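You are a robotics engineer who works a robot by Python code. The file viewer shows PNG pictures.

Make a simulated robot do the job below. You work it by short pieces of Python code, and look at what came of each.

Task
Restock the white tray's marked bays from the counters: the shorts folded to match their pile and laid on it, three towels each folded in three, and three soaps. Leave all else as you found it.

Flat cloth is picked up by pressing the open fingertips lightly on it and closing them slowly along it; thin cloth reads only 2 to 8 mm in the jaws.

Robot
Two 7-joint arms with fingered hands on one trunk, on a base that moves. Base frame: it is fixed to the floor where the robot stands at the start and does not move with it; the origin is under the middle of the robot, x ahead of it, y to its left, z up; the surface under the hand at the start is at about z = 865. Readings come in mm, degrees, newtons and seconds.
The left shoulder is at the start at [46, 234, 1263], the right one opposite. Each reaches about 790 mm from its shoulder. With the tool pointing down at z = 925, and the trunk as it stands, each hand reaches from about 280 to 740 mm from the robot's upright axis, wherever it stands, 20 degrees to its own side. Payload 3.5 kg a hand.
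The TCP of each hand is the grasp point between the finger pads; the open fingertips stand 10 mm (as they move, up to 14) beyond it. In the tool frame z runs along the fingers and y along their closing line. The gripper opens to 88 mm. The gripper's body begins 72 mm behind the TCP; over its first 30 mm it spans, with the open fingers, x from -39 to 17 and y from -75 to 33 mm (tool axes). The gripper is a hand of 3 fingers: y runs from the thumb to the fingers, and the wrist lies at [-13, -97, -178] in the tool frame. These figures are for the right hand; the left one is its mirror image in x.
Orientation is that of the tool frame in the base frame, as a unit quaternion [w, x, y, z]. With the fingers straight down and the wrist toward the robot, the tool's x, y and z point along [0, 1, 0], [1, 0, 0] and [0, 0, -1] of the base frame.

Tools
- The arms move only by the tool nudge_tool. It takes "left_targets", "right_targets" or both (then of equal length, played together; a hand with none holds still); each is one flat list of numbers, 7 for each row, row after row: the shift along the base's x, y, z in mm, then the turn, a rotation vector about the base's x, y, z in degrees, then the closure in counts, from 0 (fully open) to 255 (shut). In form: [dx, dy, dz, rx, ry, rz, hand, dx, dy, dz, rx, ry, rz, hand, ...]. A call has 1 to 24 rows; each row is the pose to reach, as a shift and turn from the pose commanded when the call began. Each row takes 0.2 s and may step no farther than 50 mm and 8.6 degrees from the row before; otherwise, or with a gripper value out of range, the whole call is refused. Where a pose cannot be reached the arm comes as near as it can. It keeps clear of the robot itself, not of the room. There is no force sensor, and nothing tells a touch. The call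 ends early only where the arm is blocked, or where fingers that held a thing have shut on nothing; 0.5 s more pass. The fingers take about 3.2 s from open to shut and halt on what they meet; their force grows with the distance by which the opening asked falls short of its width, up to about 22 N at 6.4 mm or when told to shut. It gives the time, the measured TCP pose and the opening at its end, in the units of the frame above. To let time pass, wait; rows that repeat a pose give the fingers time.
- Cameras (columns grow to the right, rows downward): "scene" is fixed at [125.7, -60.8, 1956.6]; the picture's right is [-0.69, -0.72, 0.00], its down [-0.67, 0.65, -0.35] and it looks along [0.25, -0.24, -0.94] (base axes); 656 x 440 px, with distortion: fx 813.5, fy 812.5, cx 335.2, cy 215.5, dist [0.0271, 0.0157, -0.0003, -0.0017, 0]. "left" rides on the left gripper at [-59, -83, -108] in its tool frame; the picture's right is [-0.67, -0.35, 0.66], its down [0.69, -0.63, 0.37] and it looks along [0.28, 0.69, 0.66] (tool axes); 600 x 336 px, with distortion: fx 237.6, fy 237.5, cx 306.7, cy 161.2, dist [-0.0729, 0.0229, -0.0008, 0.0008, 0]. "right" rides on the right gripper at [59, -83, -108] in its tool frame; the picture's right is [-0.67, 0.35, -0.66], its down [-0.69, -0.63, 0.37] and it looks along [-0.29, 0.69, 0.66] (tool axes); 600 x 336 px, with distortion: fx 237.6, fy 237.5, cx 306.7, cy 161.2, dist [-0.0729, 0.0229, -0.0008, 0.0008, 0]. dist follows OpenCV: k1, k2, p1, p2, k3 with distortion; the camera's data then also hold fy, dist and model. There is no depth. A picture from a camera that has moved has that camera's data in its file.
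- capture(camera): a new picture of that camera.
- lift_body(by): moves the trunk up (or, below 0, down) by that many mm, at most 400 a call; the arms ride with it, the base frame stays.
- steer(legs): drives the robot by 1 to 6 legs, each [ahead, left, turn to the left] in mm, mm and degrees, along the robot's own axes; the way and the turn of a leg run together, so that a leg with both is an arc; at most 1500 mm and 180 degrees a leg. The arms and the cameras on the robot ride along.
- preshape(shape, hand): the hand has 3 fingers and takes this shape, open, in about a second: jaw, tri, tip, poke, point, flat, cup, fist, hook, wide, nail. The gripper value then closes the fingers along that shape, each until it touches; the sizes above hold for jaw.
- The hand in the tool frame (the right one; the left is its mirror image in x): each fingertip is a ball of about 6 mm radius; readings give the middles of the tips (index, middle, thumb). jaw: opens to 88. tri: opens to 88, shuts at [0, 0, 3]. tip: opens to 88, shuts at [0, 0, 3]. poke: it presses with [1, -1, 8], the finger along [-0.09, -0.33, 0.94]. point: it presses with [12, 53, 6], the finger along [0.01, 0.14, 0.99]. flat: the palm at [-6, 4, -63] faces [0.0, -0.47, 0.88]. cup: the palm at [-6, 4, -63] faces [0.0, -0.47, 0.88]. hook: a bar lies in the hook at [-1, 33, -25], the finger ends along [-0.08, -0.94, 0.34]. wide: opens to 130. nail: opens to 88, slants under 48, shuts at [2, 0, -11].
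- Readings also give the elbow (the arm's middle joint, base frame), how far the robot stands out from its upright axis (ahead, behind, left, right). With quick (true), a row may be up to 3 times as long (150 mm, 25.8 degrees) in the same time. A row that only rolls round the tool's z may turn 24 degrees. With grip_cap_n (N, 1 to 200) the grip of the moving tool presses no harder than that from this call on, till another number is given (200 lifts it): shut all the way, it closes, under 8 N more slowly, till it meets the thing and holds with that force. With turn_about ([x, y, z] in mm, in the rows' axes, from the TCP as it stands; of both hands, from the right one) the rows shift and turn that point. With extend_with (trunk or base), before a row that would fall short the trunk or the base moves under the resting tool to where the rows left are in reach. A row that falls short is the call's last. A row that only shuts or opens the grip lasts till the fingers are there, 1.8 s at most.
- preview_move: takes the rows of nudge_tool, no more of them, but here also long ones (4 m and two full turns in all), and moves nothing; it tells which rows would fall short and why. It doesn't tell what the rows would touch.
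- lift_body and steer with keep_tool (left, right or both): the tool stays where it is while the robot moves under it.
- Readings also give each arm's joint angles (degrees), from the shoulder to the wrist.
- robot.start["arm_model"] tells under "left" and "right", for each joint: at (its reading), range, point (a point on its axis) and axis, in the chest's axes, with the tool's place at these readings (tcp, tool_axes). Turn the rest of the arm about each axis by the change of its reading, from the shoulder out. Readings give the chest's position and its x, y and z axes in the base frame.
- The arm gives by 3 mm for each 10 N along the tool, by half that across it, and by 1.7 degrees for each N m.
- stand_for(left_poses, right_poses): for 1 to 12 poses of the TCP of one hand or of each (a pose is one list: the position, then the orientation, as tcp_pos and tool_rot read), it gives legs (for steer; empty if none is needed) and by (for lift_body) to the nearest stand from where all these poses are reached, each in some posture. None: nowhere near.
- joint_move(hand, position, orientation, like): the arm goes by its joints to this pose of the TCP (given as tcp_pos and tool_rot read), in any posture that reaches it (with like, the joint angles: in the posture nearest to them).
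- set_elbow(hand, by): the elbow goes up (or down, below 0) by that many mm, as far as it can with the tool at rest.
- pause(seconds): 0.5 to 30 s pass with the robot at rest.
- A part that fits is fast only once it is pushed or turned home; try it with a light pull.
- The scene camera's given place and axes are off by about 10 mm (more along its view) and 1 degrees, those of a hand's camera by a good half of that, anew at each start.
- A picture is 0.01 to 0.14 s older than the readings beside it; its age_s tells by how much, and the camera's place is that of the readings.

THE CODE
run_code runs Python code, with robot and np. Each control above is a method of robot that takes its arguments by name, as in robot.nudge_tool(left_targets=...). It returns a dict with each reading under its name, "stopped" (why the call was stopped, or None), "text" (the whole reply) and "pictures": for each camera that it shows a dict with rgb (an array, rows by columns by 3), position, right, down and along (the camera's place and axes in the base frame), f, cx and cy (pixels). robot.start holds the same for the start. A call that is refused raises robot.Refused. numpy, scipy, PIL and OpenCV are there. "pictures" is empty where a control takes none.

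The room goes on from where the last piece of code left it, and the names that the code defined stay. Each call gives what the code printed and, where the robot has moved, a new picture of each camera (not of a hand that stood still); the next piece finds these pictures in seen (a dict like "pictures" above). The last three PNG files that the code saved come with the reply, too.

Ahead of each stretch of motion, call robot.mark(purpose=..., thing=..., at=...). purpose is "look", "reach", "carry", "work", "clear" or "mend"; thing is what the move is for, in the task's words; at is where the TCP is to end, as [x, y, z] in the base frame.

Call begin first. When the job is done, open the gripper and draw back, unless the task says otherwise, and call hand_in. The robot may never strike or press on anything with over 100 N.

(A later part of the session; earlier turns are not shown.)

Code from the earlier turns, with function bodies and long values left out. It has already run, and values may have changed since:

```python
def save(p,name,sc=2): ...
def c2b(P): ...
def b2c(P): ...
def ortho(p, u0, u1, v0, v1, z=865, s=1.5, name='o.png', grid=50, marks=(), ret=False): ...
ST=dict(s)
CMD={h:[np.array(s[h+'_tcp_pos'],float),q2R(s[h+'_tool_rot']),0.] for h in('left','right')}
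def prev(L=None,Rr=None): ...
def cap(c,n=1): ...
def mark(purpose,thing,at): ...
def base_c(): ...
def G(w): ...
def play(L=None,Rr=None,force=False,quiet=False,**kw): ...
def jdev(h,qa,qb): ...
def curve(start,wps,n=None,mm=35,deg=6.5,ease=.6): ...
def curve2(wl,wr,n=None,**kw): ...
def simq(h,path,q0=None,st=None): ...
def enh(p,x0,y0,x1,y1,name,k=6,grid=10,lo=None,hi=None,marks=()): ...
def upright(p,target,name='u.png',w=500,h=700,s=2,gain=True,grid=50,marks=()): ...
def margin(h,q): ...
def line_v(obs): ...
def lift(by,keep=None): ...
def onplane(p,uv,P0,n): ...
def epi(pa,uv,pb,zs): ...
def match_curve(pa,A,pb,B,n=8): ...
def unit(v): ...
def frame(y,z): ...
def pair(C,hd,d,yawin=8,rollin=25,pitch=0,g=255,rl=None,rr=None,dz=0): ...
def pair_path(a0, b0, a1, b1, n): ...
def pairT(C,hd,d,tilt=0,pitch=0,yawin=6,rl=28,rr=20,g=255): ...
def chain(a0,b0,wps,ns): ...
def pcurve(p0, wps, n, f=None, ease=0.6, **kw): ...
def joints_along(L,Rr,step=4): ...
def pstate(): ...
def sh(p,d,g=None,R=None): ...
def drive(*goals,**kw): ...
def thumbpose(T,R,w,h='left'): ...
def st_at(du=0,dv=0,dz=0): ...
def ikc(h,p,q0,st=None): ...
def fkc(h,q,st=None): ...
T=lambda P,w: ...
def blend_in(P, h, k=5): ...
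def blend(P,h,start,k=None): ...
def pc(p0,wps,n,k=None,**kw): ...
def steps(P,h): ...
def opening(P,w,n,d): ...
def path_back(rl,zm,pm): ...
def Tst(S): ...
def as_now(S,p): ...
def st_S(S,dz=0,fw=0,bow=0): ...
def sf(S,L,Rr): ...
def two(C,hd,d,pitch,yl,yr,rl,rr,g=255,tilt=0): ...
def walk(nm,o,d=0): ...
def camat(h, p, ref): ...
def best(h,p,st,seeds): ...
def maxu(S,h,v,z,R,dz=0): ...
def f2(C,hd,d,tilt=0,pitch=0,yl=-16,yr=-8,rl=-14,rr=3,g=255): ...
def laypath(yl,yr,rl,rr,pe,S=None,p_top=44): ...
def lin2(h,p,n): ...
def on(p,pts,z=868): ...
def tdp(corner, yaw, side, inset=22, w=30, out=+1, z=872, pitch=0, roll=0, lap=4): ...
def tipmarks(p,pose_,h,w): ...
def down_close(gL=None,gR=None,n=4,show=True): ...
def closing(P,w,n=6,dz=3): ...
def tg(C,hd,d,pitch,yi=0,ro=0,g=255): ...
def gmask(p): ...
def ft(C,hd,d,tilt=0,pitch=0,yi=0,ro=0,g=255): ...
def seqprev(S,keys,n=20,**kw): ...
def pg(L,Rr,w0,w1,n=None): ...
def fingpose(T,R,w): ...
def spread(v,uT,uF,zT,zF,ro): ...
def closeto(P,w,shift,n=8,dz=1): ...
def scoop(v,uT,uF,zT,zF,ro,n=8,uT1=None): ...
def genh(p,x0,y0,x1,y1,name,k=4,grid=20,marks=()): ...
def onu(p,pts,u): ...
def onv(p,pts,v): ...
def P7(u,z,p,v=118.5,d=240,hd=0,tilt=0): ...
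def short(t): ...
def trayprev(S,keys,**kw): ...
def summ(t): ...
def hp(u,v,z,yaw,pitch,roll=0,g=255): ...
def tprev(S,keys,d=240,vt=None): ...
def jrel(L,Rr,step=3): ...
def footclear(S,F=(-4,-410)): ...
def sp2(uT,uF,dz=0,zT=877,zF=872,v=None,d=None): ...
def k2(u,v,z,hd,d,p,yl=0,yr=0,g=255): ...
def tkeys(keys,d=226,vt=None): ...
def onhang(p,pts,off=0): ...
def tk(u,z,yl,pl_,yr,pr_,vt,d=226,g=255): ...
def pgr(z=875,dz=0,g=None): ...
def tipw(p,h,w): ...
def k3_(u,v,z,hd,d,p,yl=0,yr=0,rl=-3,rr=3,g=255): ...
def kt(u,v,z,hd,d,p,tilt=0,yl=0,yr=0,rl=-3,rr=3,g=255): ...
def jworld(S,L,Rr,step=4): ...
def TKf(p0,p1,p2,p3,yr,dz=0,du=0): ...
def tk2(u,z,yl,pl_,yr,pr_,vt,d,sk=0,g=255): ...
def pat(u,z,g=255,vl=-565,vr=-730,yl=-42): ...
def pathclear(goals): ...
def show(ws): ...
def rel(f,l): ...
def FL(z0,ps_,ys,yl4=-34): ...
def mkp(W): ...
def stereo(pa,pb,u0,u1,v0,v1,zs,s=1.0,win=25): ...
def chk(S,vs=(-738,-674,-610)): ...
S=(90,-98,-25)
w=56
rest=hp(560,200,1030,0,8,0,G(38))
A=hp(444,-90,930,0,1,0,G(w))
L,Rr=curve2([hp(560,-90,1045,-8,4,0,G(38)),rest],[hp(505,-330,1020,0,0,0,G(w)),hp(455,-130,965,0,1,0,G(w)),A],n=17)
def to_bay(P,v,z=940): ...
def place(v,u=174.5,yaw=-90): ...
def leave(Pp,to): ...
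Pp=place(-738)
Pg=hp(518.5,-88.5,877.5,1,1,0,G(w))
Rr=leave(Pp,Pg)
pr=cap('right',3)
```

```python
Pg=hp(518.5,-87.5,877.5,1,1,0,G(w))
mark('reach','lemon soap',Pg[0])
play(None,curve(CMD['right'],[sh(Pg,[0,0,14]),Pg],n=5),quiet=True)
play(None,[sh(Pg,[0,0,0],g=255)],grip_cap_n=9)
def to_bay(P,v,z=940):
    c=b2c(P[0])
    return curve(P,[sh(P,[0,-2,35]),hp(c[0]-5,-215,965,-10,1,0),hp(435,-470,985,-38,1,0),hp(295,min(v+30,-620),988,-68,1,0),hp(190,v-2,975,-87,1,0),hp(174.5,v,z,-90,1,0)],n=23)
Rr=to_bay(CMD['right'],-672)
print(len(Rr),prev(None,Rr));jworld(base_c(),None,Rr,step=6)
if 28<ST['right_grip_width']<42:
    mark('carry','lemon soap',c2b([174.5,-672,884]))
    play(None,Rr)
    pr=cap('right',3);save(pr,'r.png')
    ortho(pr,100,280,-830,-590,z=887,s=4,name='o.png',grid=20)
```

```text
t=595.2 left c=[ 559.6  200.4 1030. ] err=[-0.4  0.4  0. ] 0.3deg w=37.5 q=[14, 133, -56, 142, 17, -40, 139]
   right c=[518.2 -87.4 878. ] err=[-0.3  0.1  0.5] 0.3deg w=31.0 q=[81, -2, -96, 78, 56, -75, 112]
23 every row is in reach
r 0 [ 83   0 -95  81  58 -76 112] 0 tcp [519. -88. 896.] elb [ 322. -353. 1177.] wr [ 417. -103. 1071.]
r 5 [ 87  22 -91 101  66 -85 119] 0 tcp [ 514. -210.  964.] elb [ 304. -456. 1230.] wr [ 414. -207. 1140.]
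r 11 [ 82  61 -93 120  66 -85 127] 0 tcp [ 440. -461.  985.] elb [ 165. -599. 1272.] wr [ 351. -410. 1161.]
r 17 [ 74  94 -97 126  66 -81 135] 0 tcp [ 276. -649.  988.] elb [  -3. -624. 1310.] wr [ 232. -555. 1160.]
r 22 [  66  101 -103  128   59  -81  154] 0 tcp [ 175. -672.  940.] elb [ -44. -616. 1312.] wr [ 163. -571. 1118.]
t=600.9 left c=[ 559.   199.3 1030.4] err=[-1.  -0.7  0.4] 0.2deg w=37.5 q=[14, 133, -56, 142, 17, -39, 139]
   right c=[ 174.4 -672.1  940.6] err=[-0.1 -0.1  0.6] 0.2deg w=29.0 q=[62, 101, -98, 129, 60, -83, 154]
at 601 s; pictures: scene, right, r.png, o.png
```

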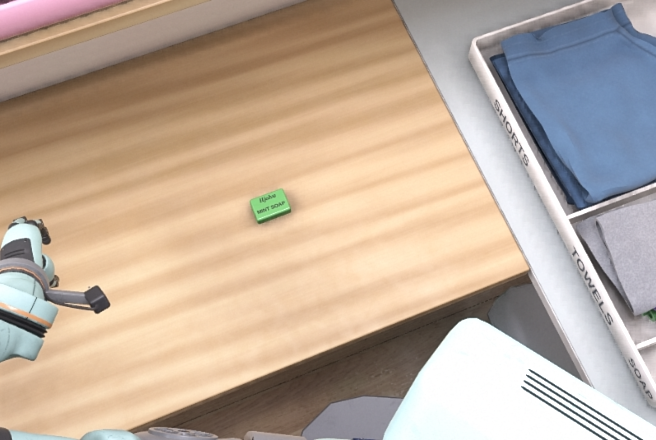

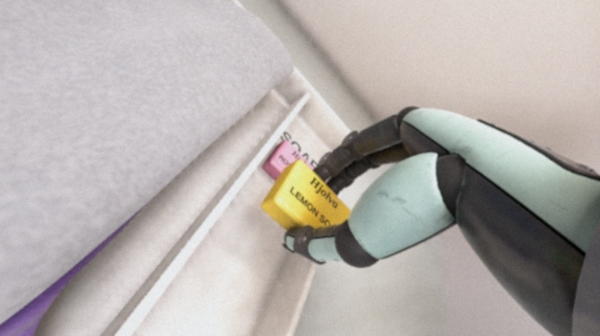

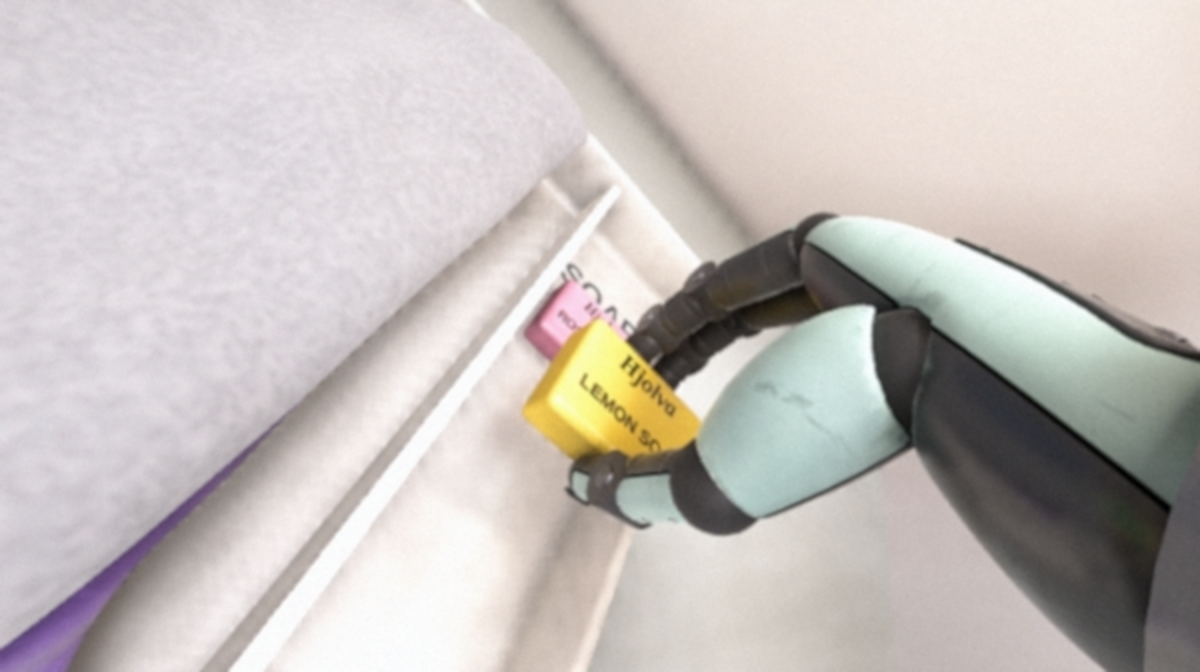

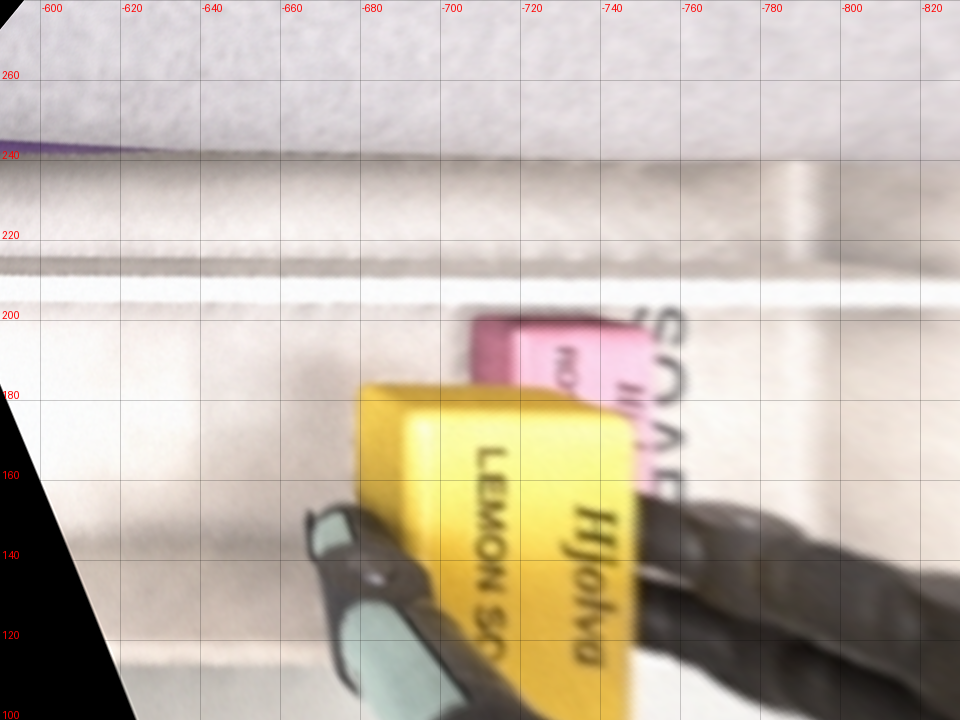

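```python
Pp=place(-671)
Pg=hp(592,-83,877.5,0.5,1,0,G(w))
mark('clear','lemon soap',sh(Pp,[0,0,60])[0])
o=sh(Pp,[0,0,0],g=G(46));play(None,[o],quiet=True)
Rr=curve(o,[sh(o,[0,0,45]),hp(198,-672,978,-85,1,0,G(50)),hp(305,-635,988,-66,1,0,G(w)),hp(470,-450,985,-36,1,0,G(w)),hp(572,-200,955,-8,1,0,G(w)),sh(Pg,[-2,-4,45])],n=23)
mark('reach','mint soap',Pg[0])
play(None,Rr)
pr=cap('right',3);save(pr,'r.png')
ortho(pr,520,660,-170,-10,z=881,s=4,name='o.png',grid=20,marks=[t[:2] for t in tipw(Pg,'right',w)])
T=to_bay(sh(Pg,[0,0,0],g=255),-605)
print(prev(None,[Pg]+T+[hp(174.5,-605,883.5,-90,1,0)]));jworld(base_c(),None,T+[hp(174.5,-605,883.5,-90,1,0)],step=4)
```

```text
t=602.4 left c=[ 559.   199.2 1030.4] err=[-1.  -0.8  0.4] 0.2deg w=37.5 q=[14, 133, -56, 142, 17, -40, 139]
   right c=[ 174.2 -671.2  884.1] err=[-0.3 -0.2  0.6] 0.2deg w=28.8 q=[60, 93, -104, 122, 52, -80, 161]
err z 0.6000000000000227
t=609.4 left c=[ 559.7  200.5 1029.9] err=[-0.3  0.5 -0.1] 0.3deg w=37.5 q=[14, 133, -56, 142, 17, -40, 139]
   right c=[589.8 -87.  922.5] err=[-0.2 -0.  -0. ] 0.5deg w=59.5 q=[86, -6, -90, 61, 64, -68, 95]
every row is in reach
r 0 [ 83  -9 -91  55  62 -63  92] 0 tcp [592. -84. 897.] elb [ 320. -305. 1171.] wr [ 492.  -97. 1073.]
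r 3 [ 87   1 -88  68  66 -72  99] 0 tcp [ 593. -127.  944.] elb [ 328. -352. 1203.] wr [ 492. -131. 1121.]
r 7 [ 86  27 -89  92  68 -80 111] 0 tcp [ 563. -282.  973.] elb [ 292. -480. 1235.] wr [ 463. -265. 1149.]
r 11 [ 82  56 -91 117  67 -86 126] 0 tcp [ 459. -440.  984.] elb [ 187. -587. 1265.] wr [ 369. -389. 1163.]
r 15 [ 76  83 -93 125  66 -85 134] 0 tcp [ 344. -585.  988.] elb [  53. -627. 1295.] wr [ 281. -509. 1166.]
r 19 [ 70  99 -98 138  67 -93 156] 0 tcp [ 211. -612.  981.] elb [ -30. -618. 1315.] wr [ 186. -516. 1156.]
r 23 [ 44  89 -88 131  56 -97 171] 0 tcp [ 175. -605.  884.] elb [ -22. -626. 1247.] wr [ 162. -508. 1060.]
at 609 s; pictures: scene, right, r.png, o.png
```

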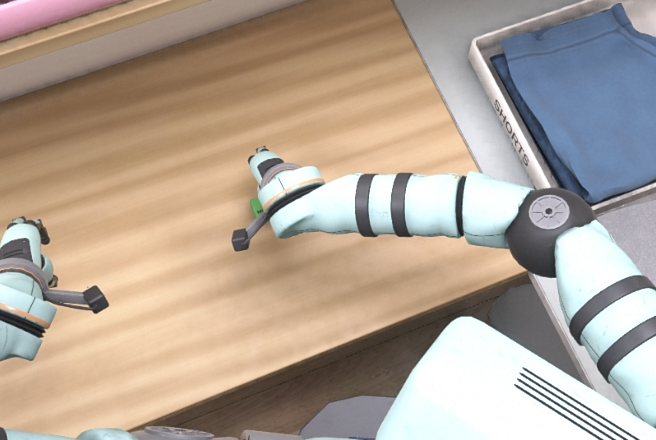

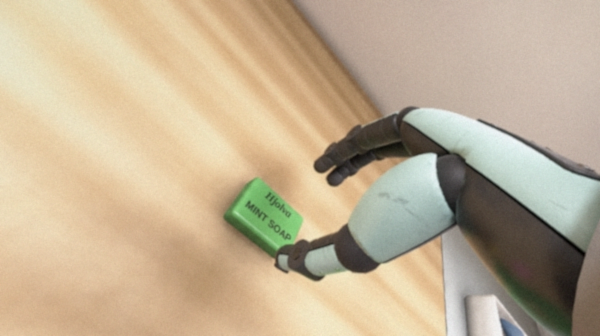

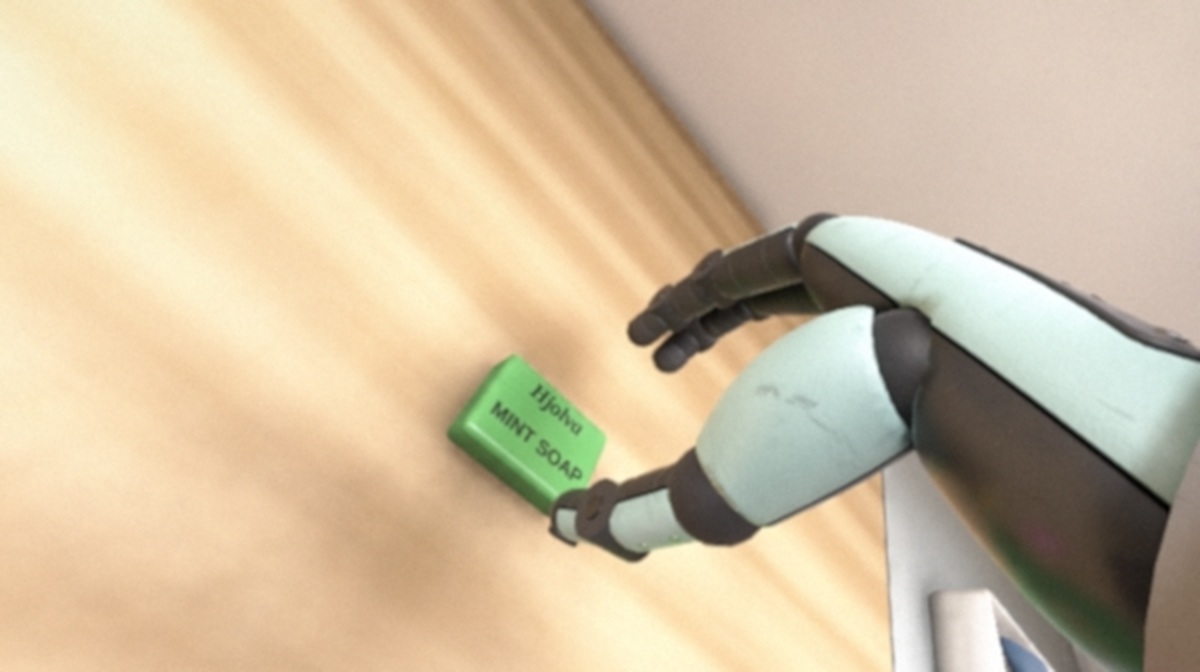

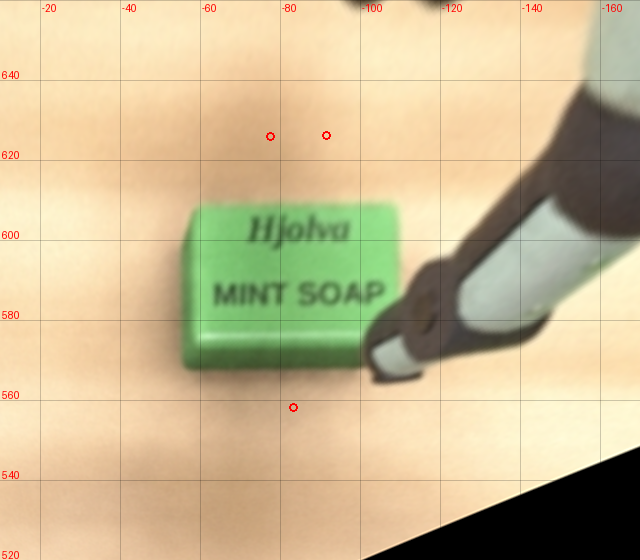

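```python
Pg=hp(591.5,-82.5,877.5,1,1,0,G(w))
mark('reach','mint soap',Pg[0])
play(None,curve(CMD['right'],[sh(Pg,[0,0,14]),Pg],n=5),quiet=True)
play(None,[sh(Pg,[0,0,0],g=255)],grip_cap_n=9)
P=CMD['right']
Rr=curve(P,[sh(P,[0,-2,35]),hp(578,-215,965,-10,1,0),hp(455,-450,985,-38,1,0),hp(300,-590,988,-66,1,0),hp(192,-608,972,-85,1,0),hp(174.5,-606,938,-89,1,0)],n=23)
print(len(Rr),prev(None,Rr+[hp(174.5,-606,883.5,-89,1,0)]))
if 26<ST['right_grip_width']<42:
    mark('carry','mint soap',c2b([174.5,-606,884]))
    play(None,Rr)
    pr=cap('right',3);save(pr,'r.png')
    ortho(pr,100,280,-790,-550,z=887,s=4,name='o.png',grid=20)
    print(prev(None,curve(CMD['right'],[hp(174.5,-606,883.5,-89,1,0)],n=6)))
```

```text
t=613.3 left c=[ 559.7  200.4 1029.9] err=[-0.3  0.4 -0.1] 0.3deg w=37.5 q=[14, 133, -56, 142, 17, -40, 139]
   right c=[591.  -82.7 878.1] err=[-0.5 -0.2  0.6] 0.4deg w=30.5 q=[81, -11, -92, 52, 60, -62, 91]
23 every row is in reach
t=618.9 left c=[ 558.9  199.4 1030.3] err=[-1.1 -0.6  0.3] 0.3deg w=37.5 q=[14, 133, -56, 141, 17, -40, 139]
   right c=[ 174.2 -606.2  938.3] err=[-0.3 -0.2  0.3] 0.2deg w=29.2 q=[63, 97, -101, 140, 62, -97, 170]
every row is in reach
at 619 s; pictures: scene, right, r.png, o.png
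```

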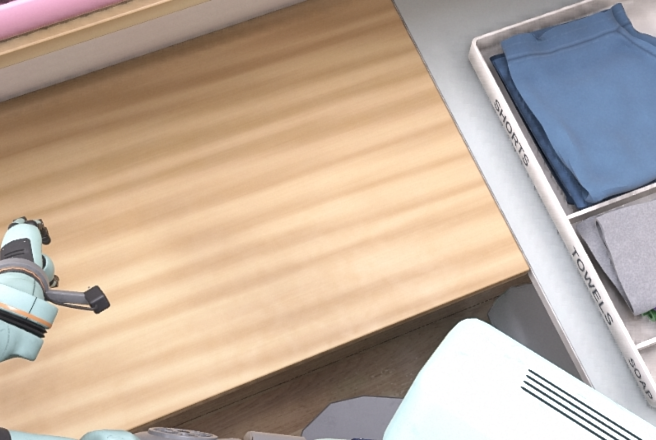

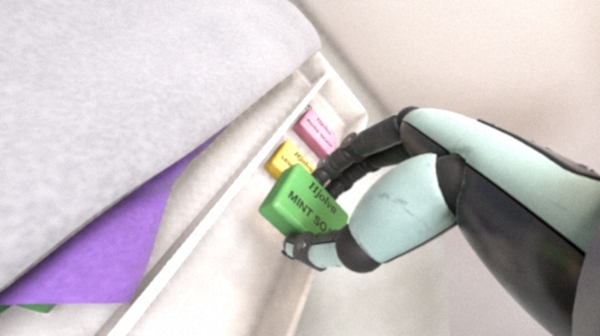

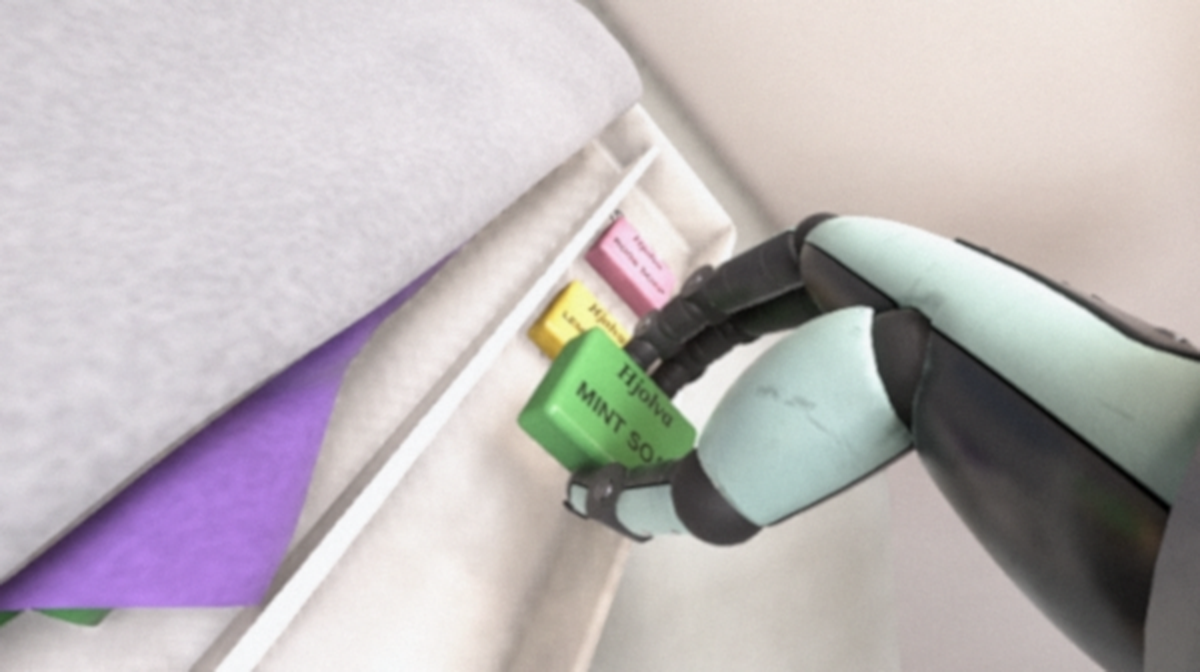

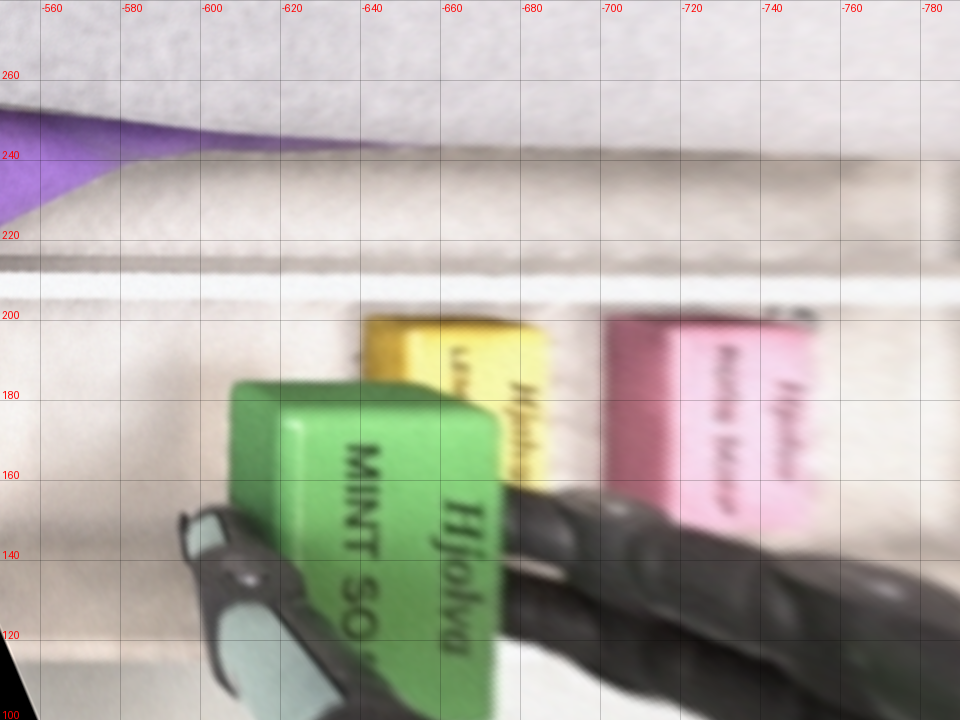

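```python
Pp=place(-607,yaw=-89)
o=sh(Pp,[0,0,0],g=G(46))
E=hp(255,-600,1075,-62,-6,0,0)
mark('clear','mint soap',E[0])
Rr=curve(o,[sh(o,[0,0,48]),hp(205,-610,995,-78,-2,0,G(64)),E],n=10)
print(prev(None,[o]+Rr))
play(None,[o],quiet=True)
play(None,Rr)
pr=cap('right',3);save(pr,'r.png');ps=cap('scene',3);save(ps,'s.png')
ortho(pr,100,700,-880,-420,z=900,s=1.8,name='o.png',grid=50)
```

```text
t=620.6 left c=[ 559.1  199.3 1030.5] err=[-0.9 -0.7  0.5] 0.3deg w=37.5 q=[14, 133, -57, 142, 17, -39, 139]
   right c=[ 174.5 -607.4  884.2] err=[ 0.  -0.4  0.7] 0.2deg w=29.2 q=[52, 89, -98, 132, 55, -96, 173]
err z 0.7000000000000455
every row is in reach
t=624.5 left c=[ 559.   199.5 1030.3] err=[-1.  -0.5  0.3] 0.3deg w=37.5 q=[14, 133, -57, 142, 17, -39, 139]
   right c=[ 255.  -599.6 1075.8] err=[-0.   0.4  0.8] 0.4deg w=87.5 q=[75, 107, -78, 137, 90, -86, 118]
at 624 s; pictures: scene, right, r.png, s.png, o.png
```

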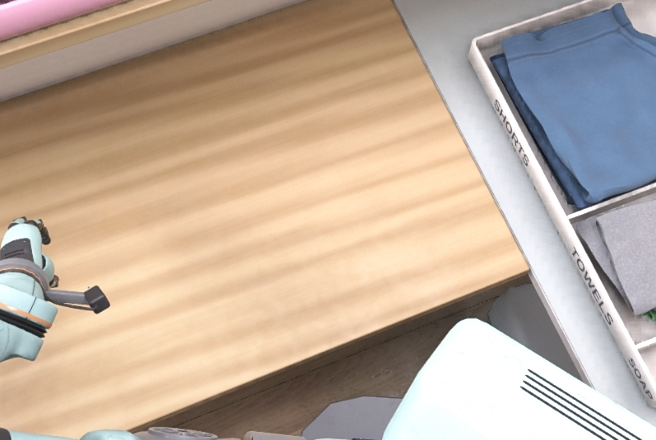

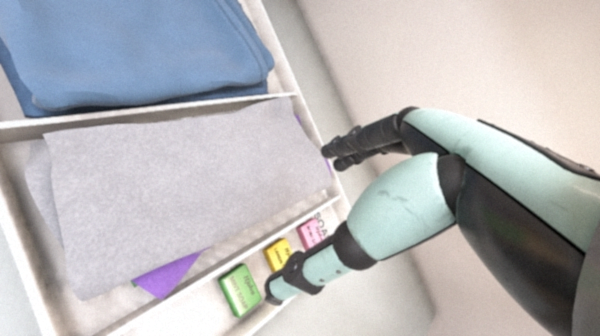

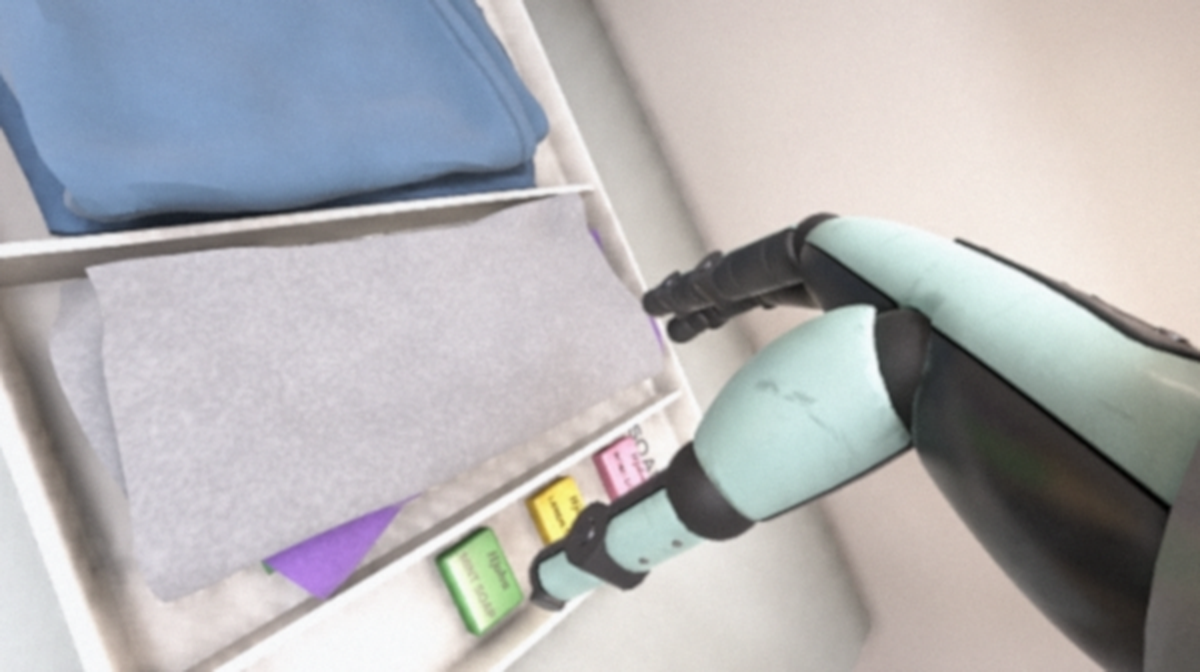

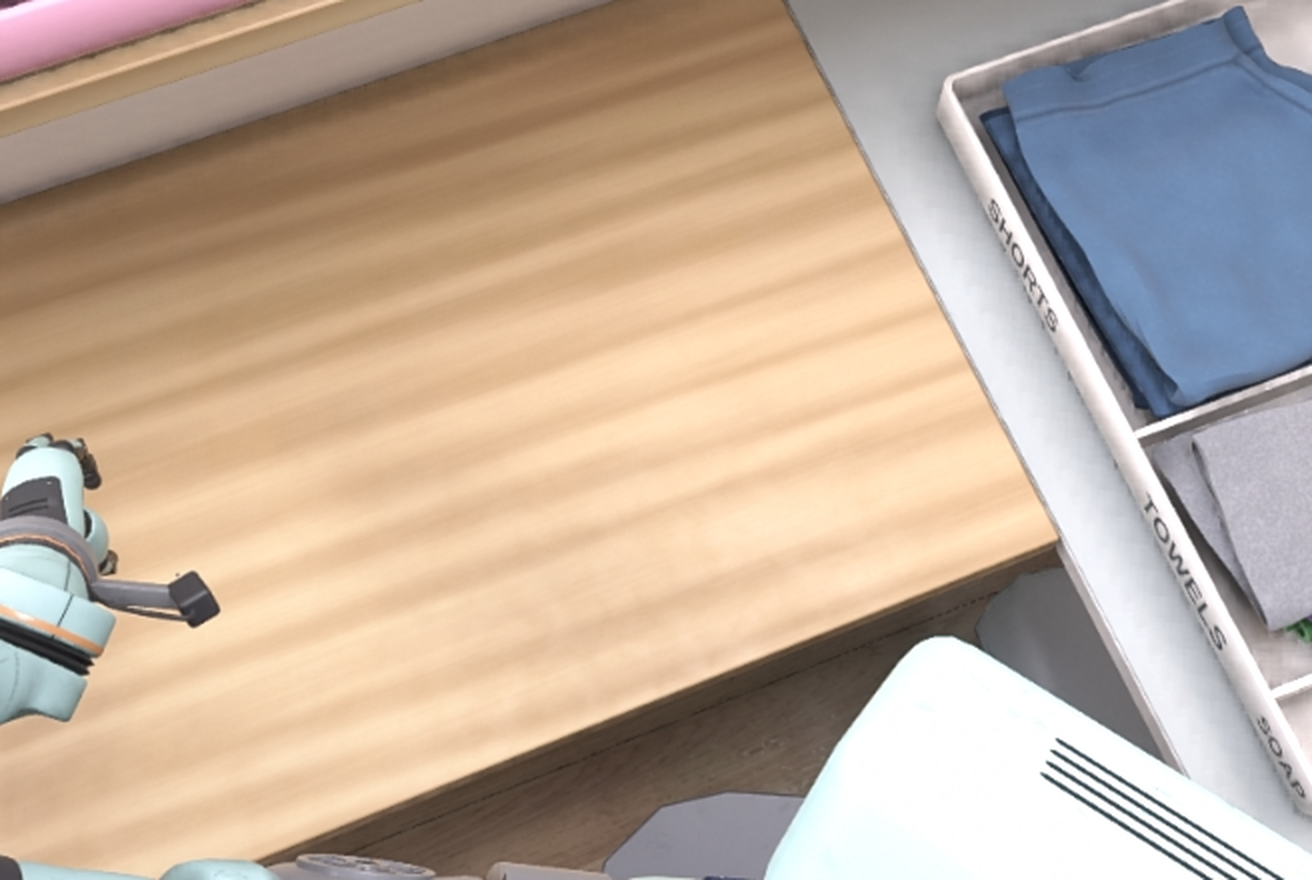

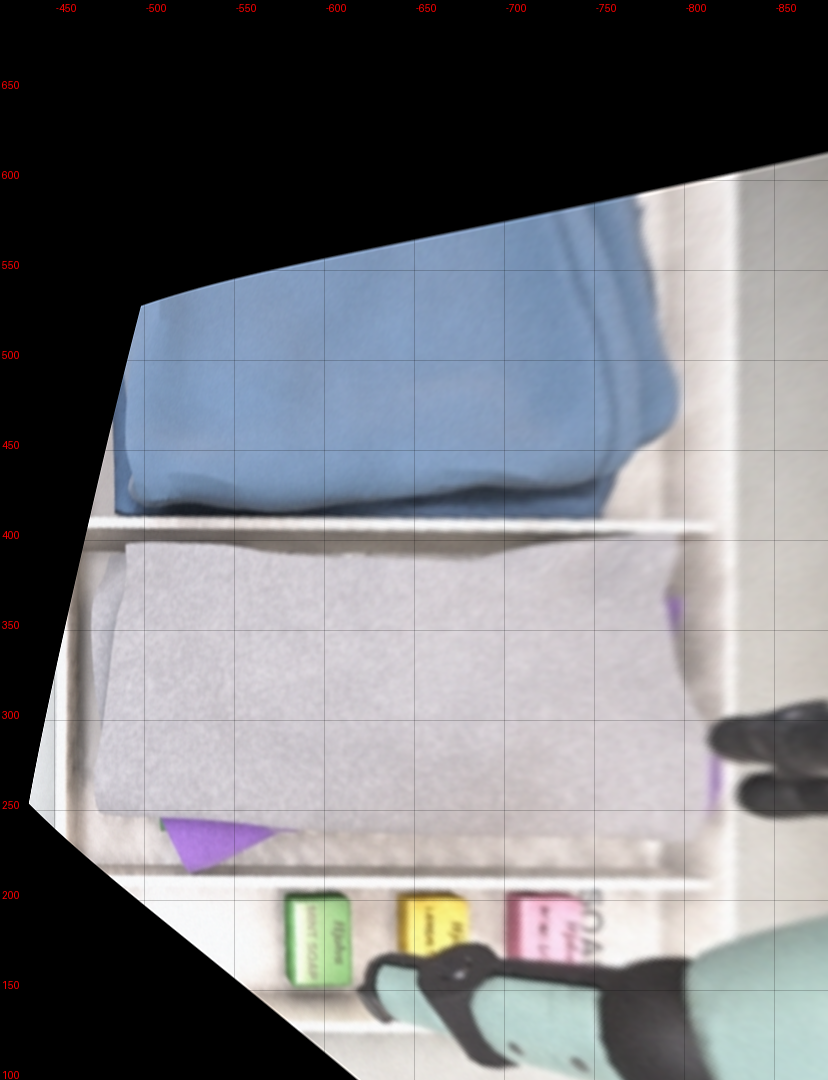

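Request:
hand_in()

```text
Handed in.
```

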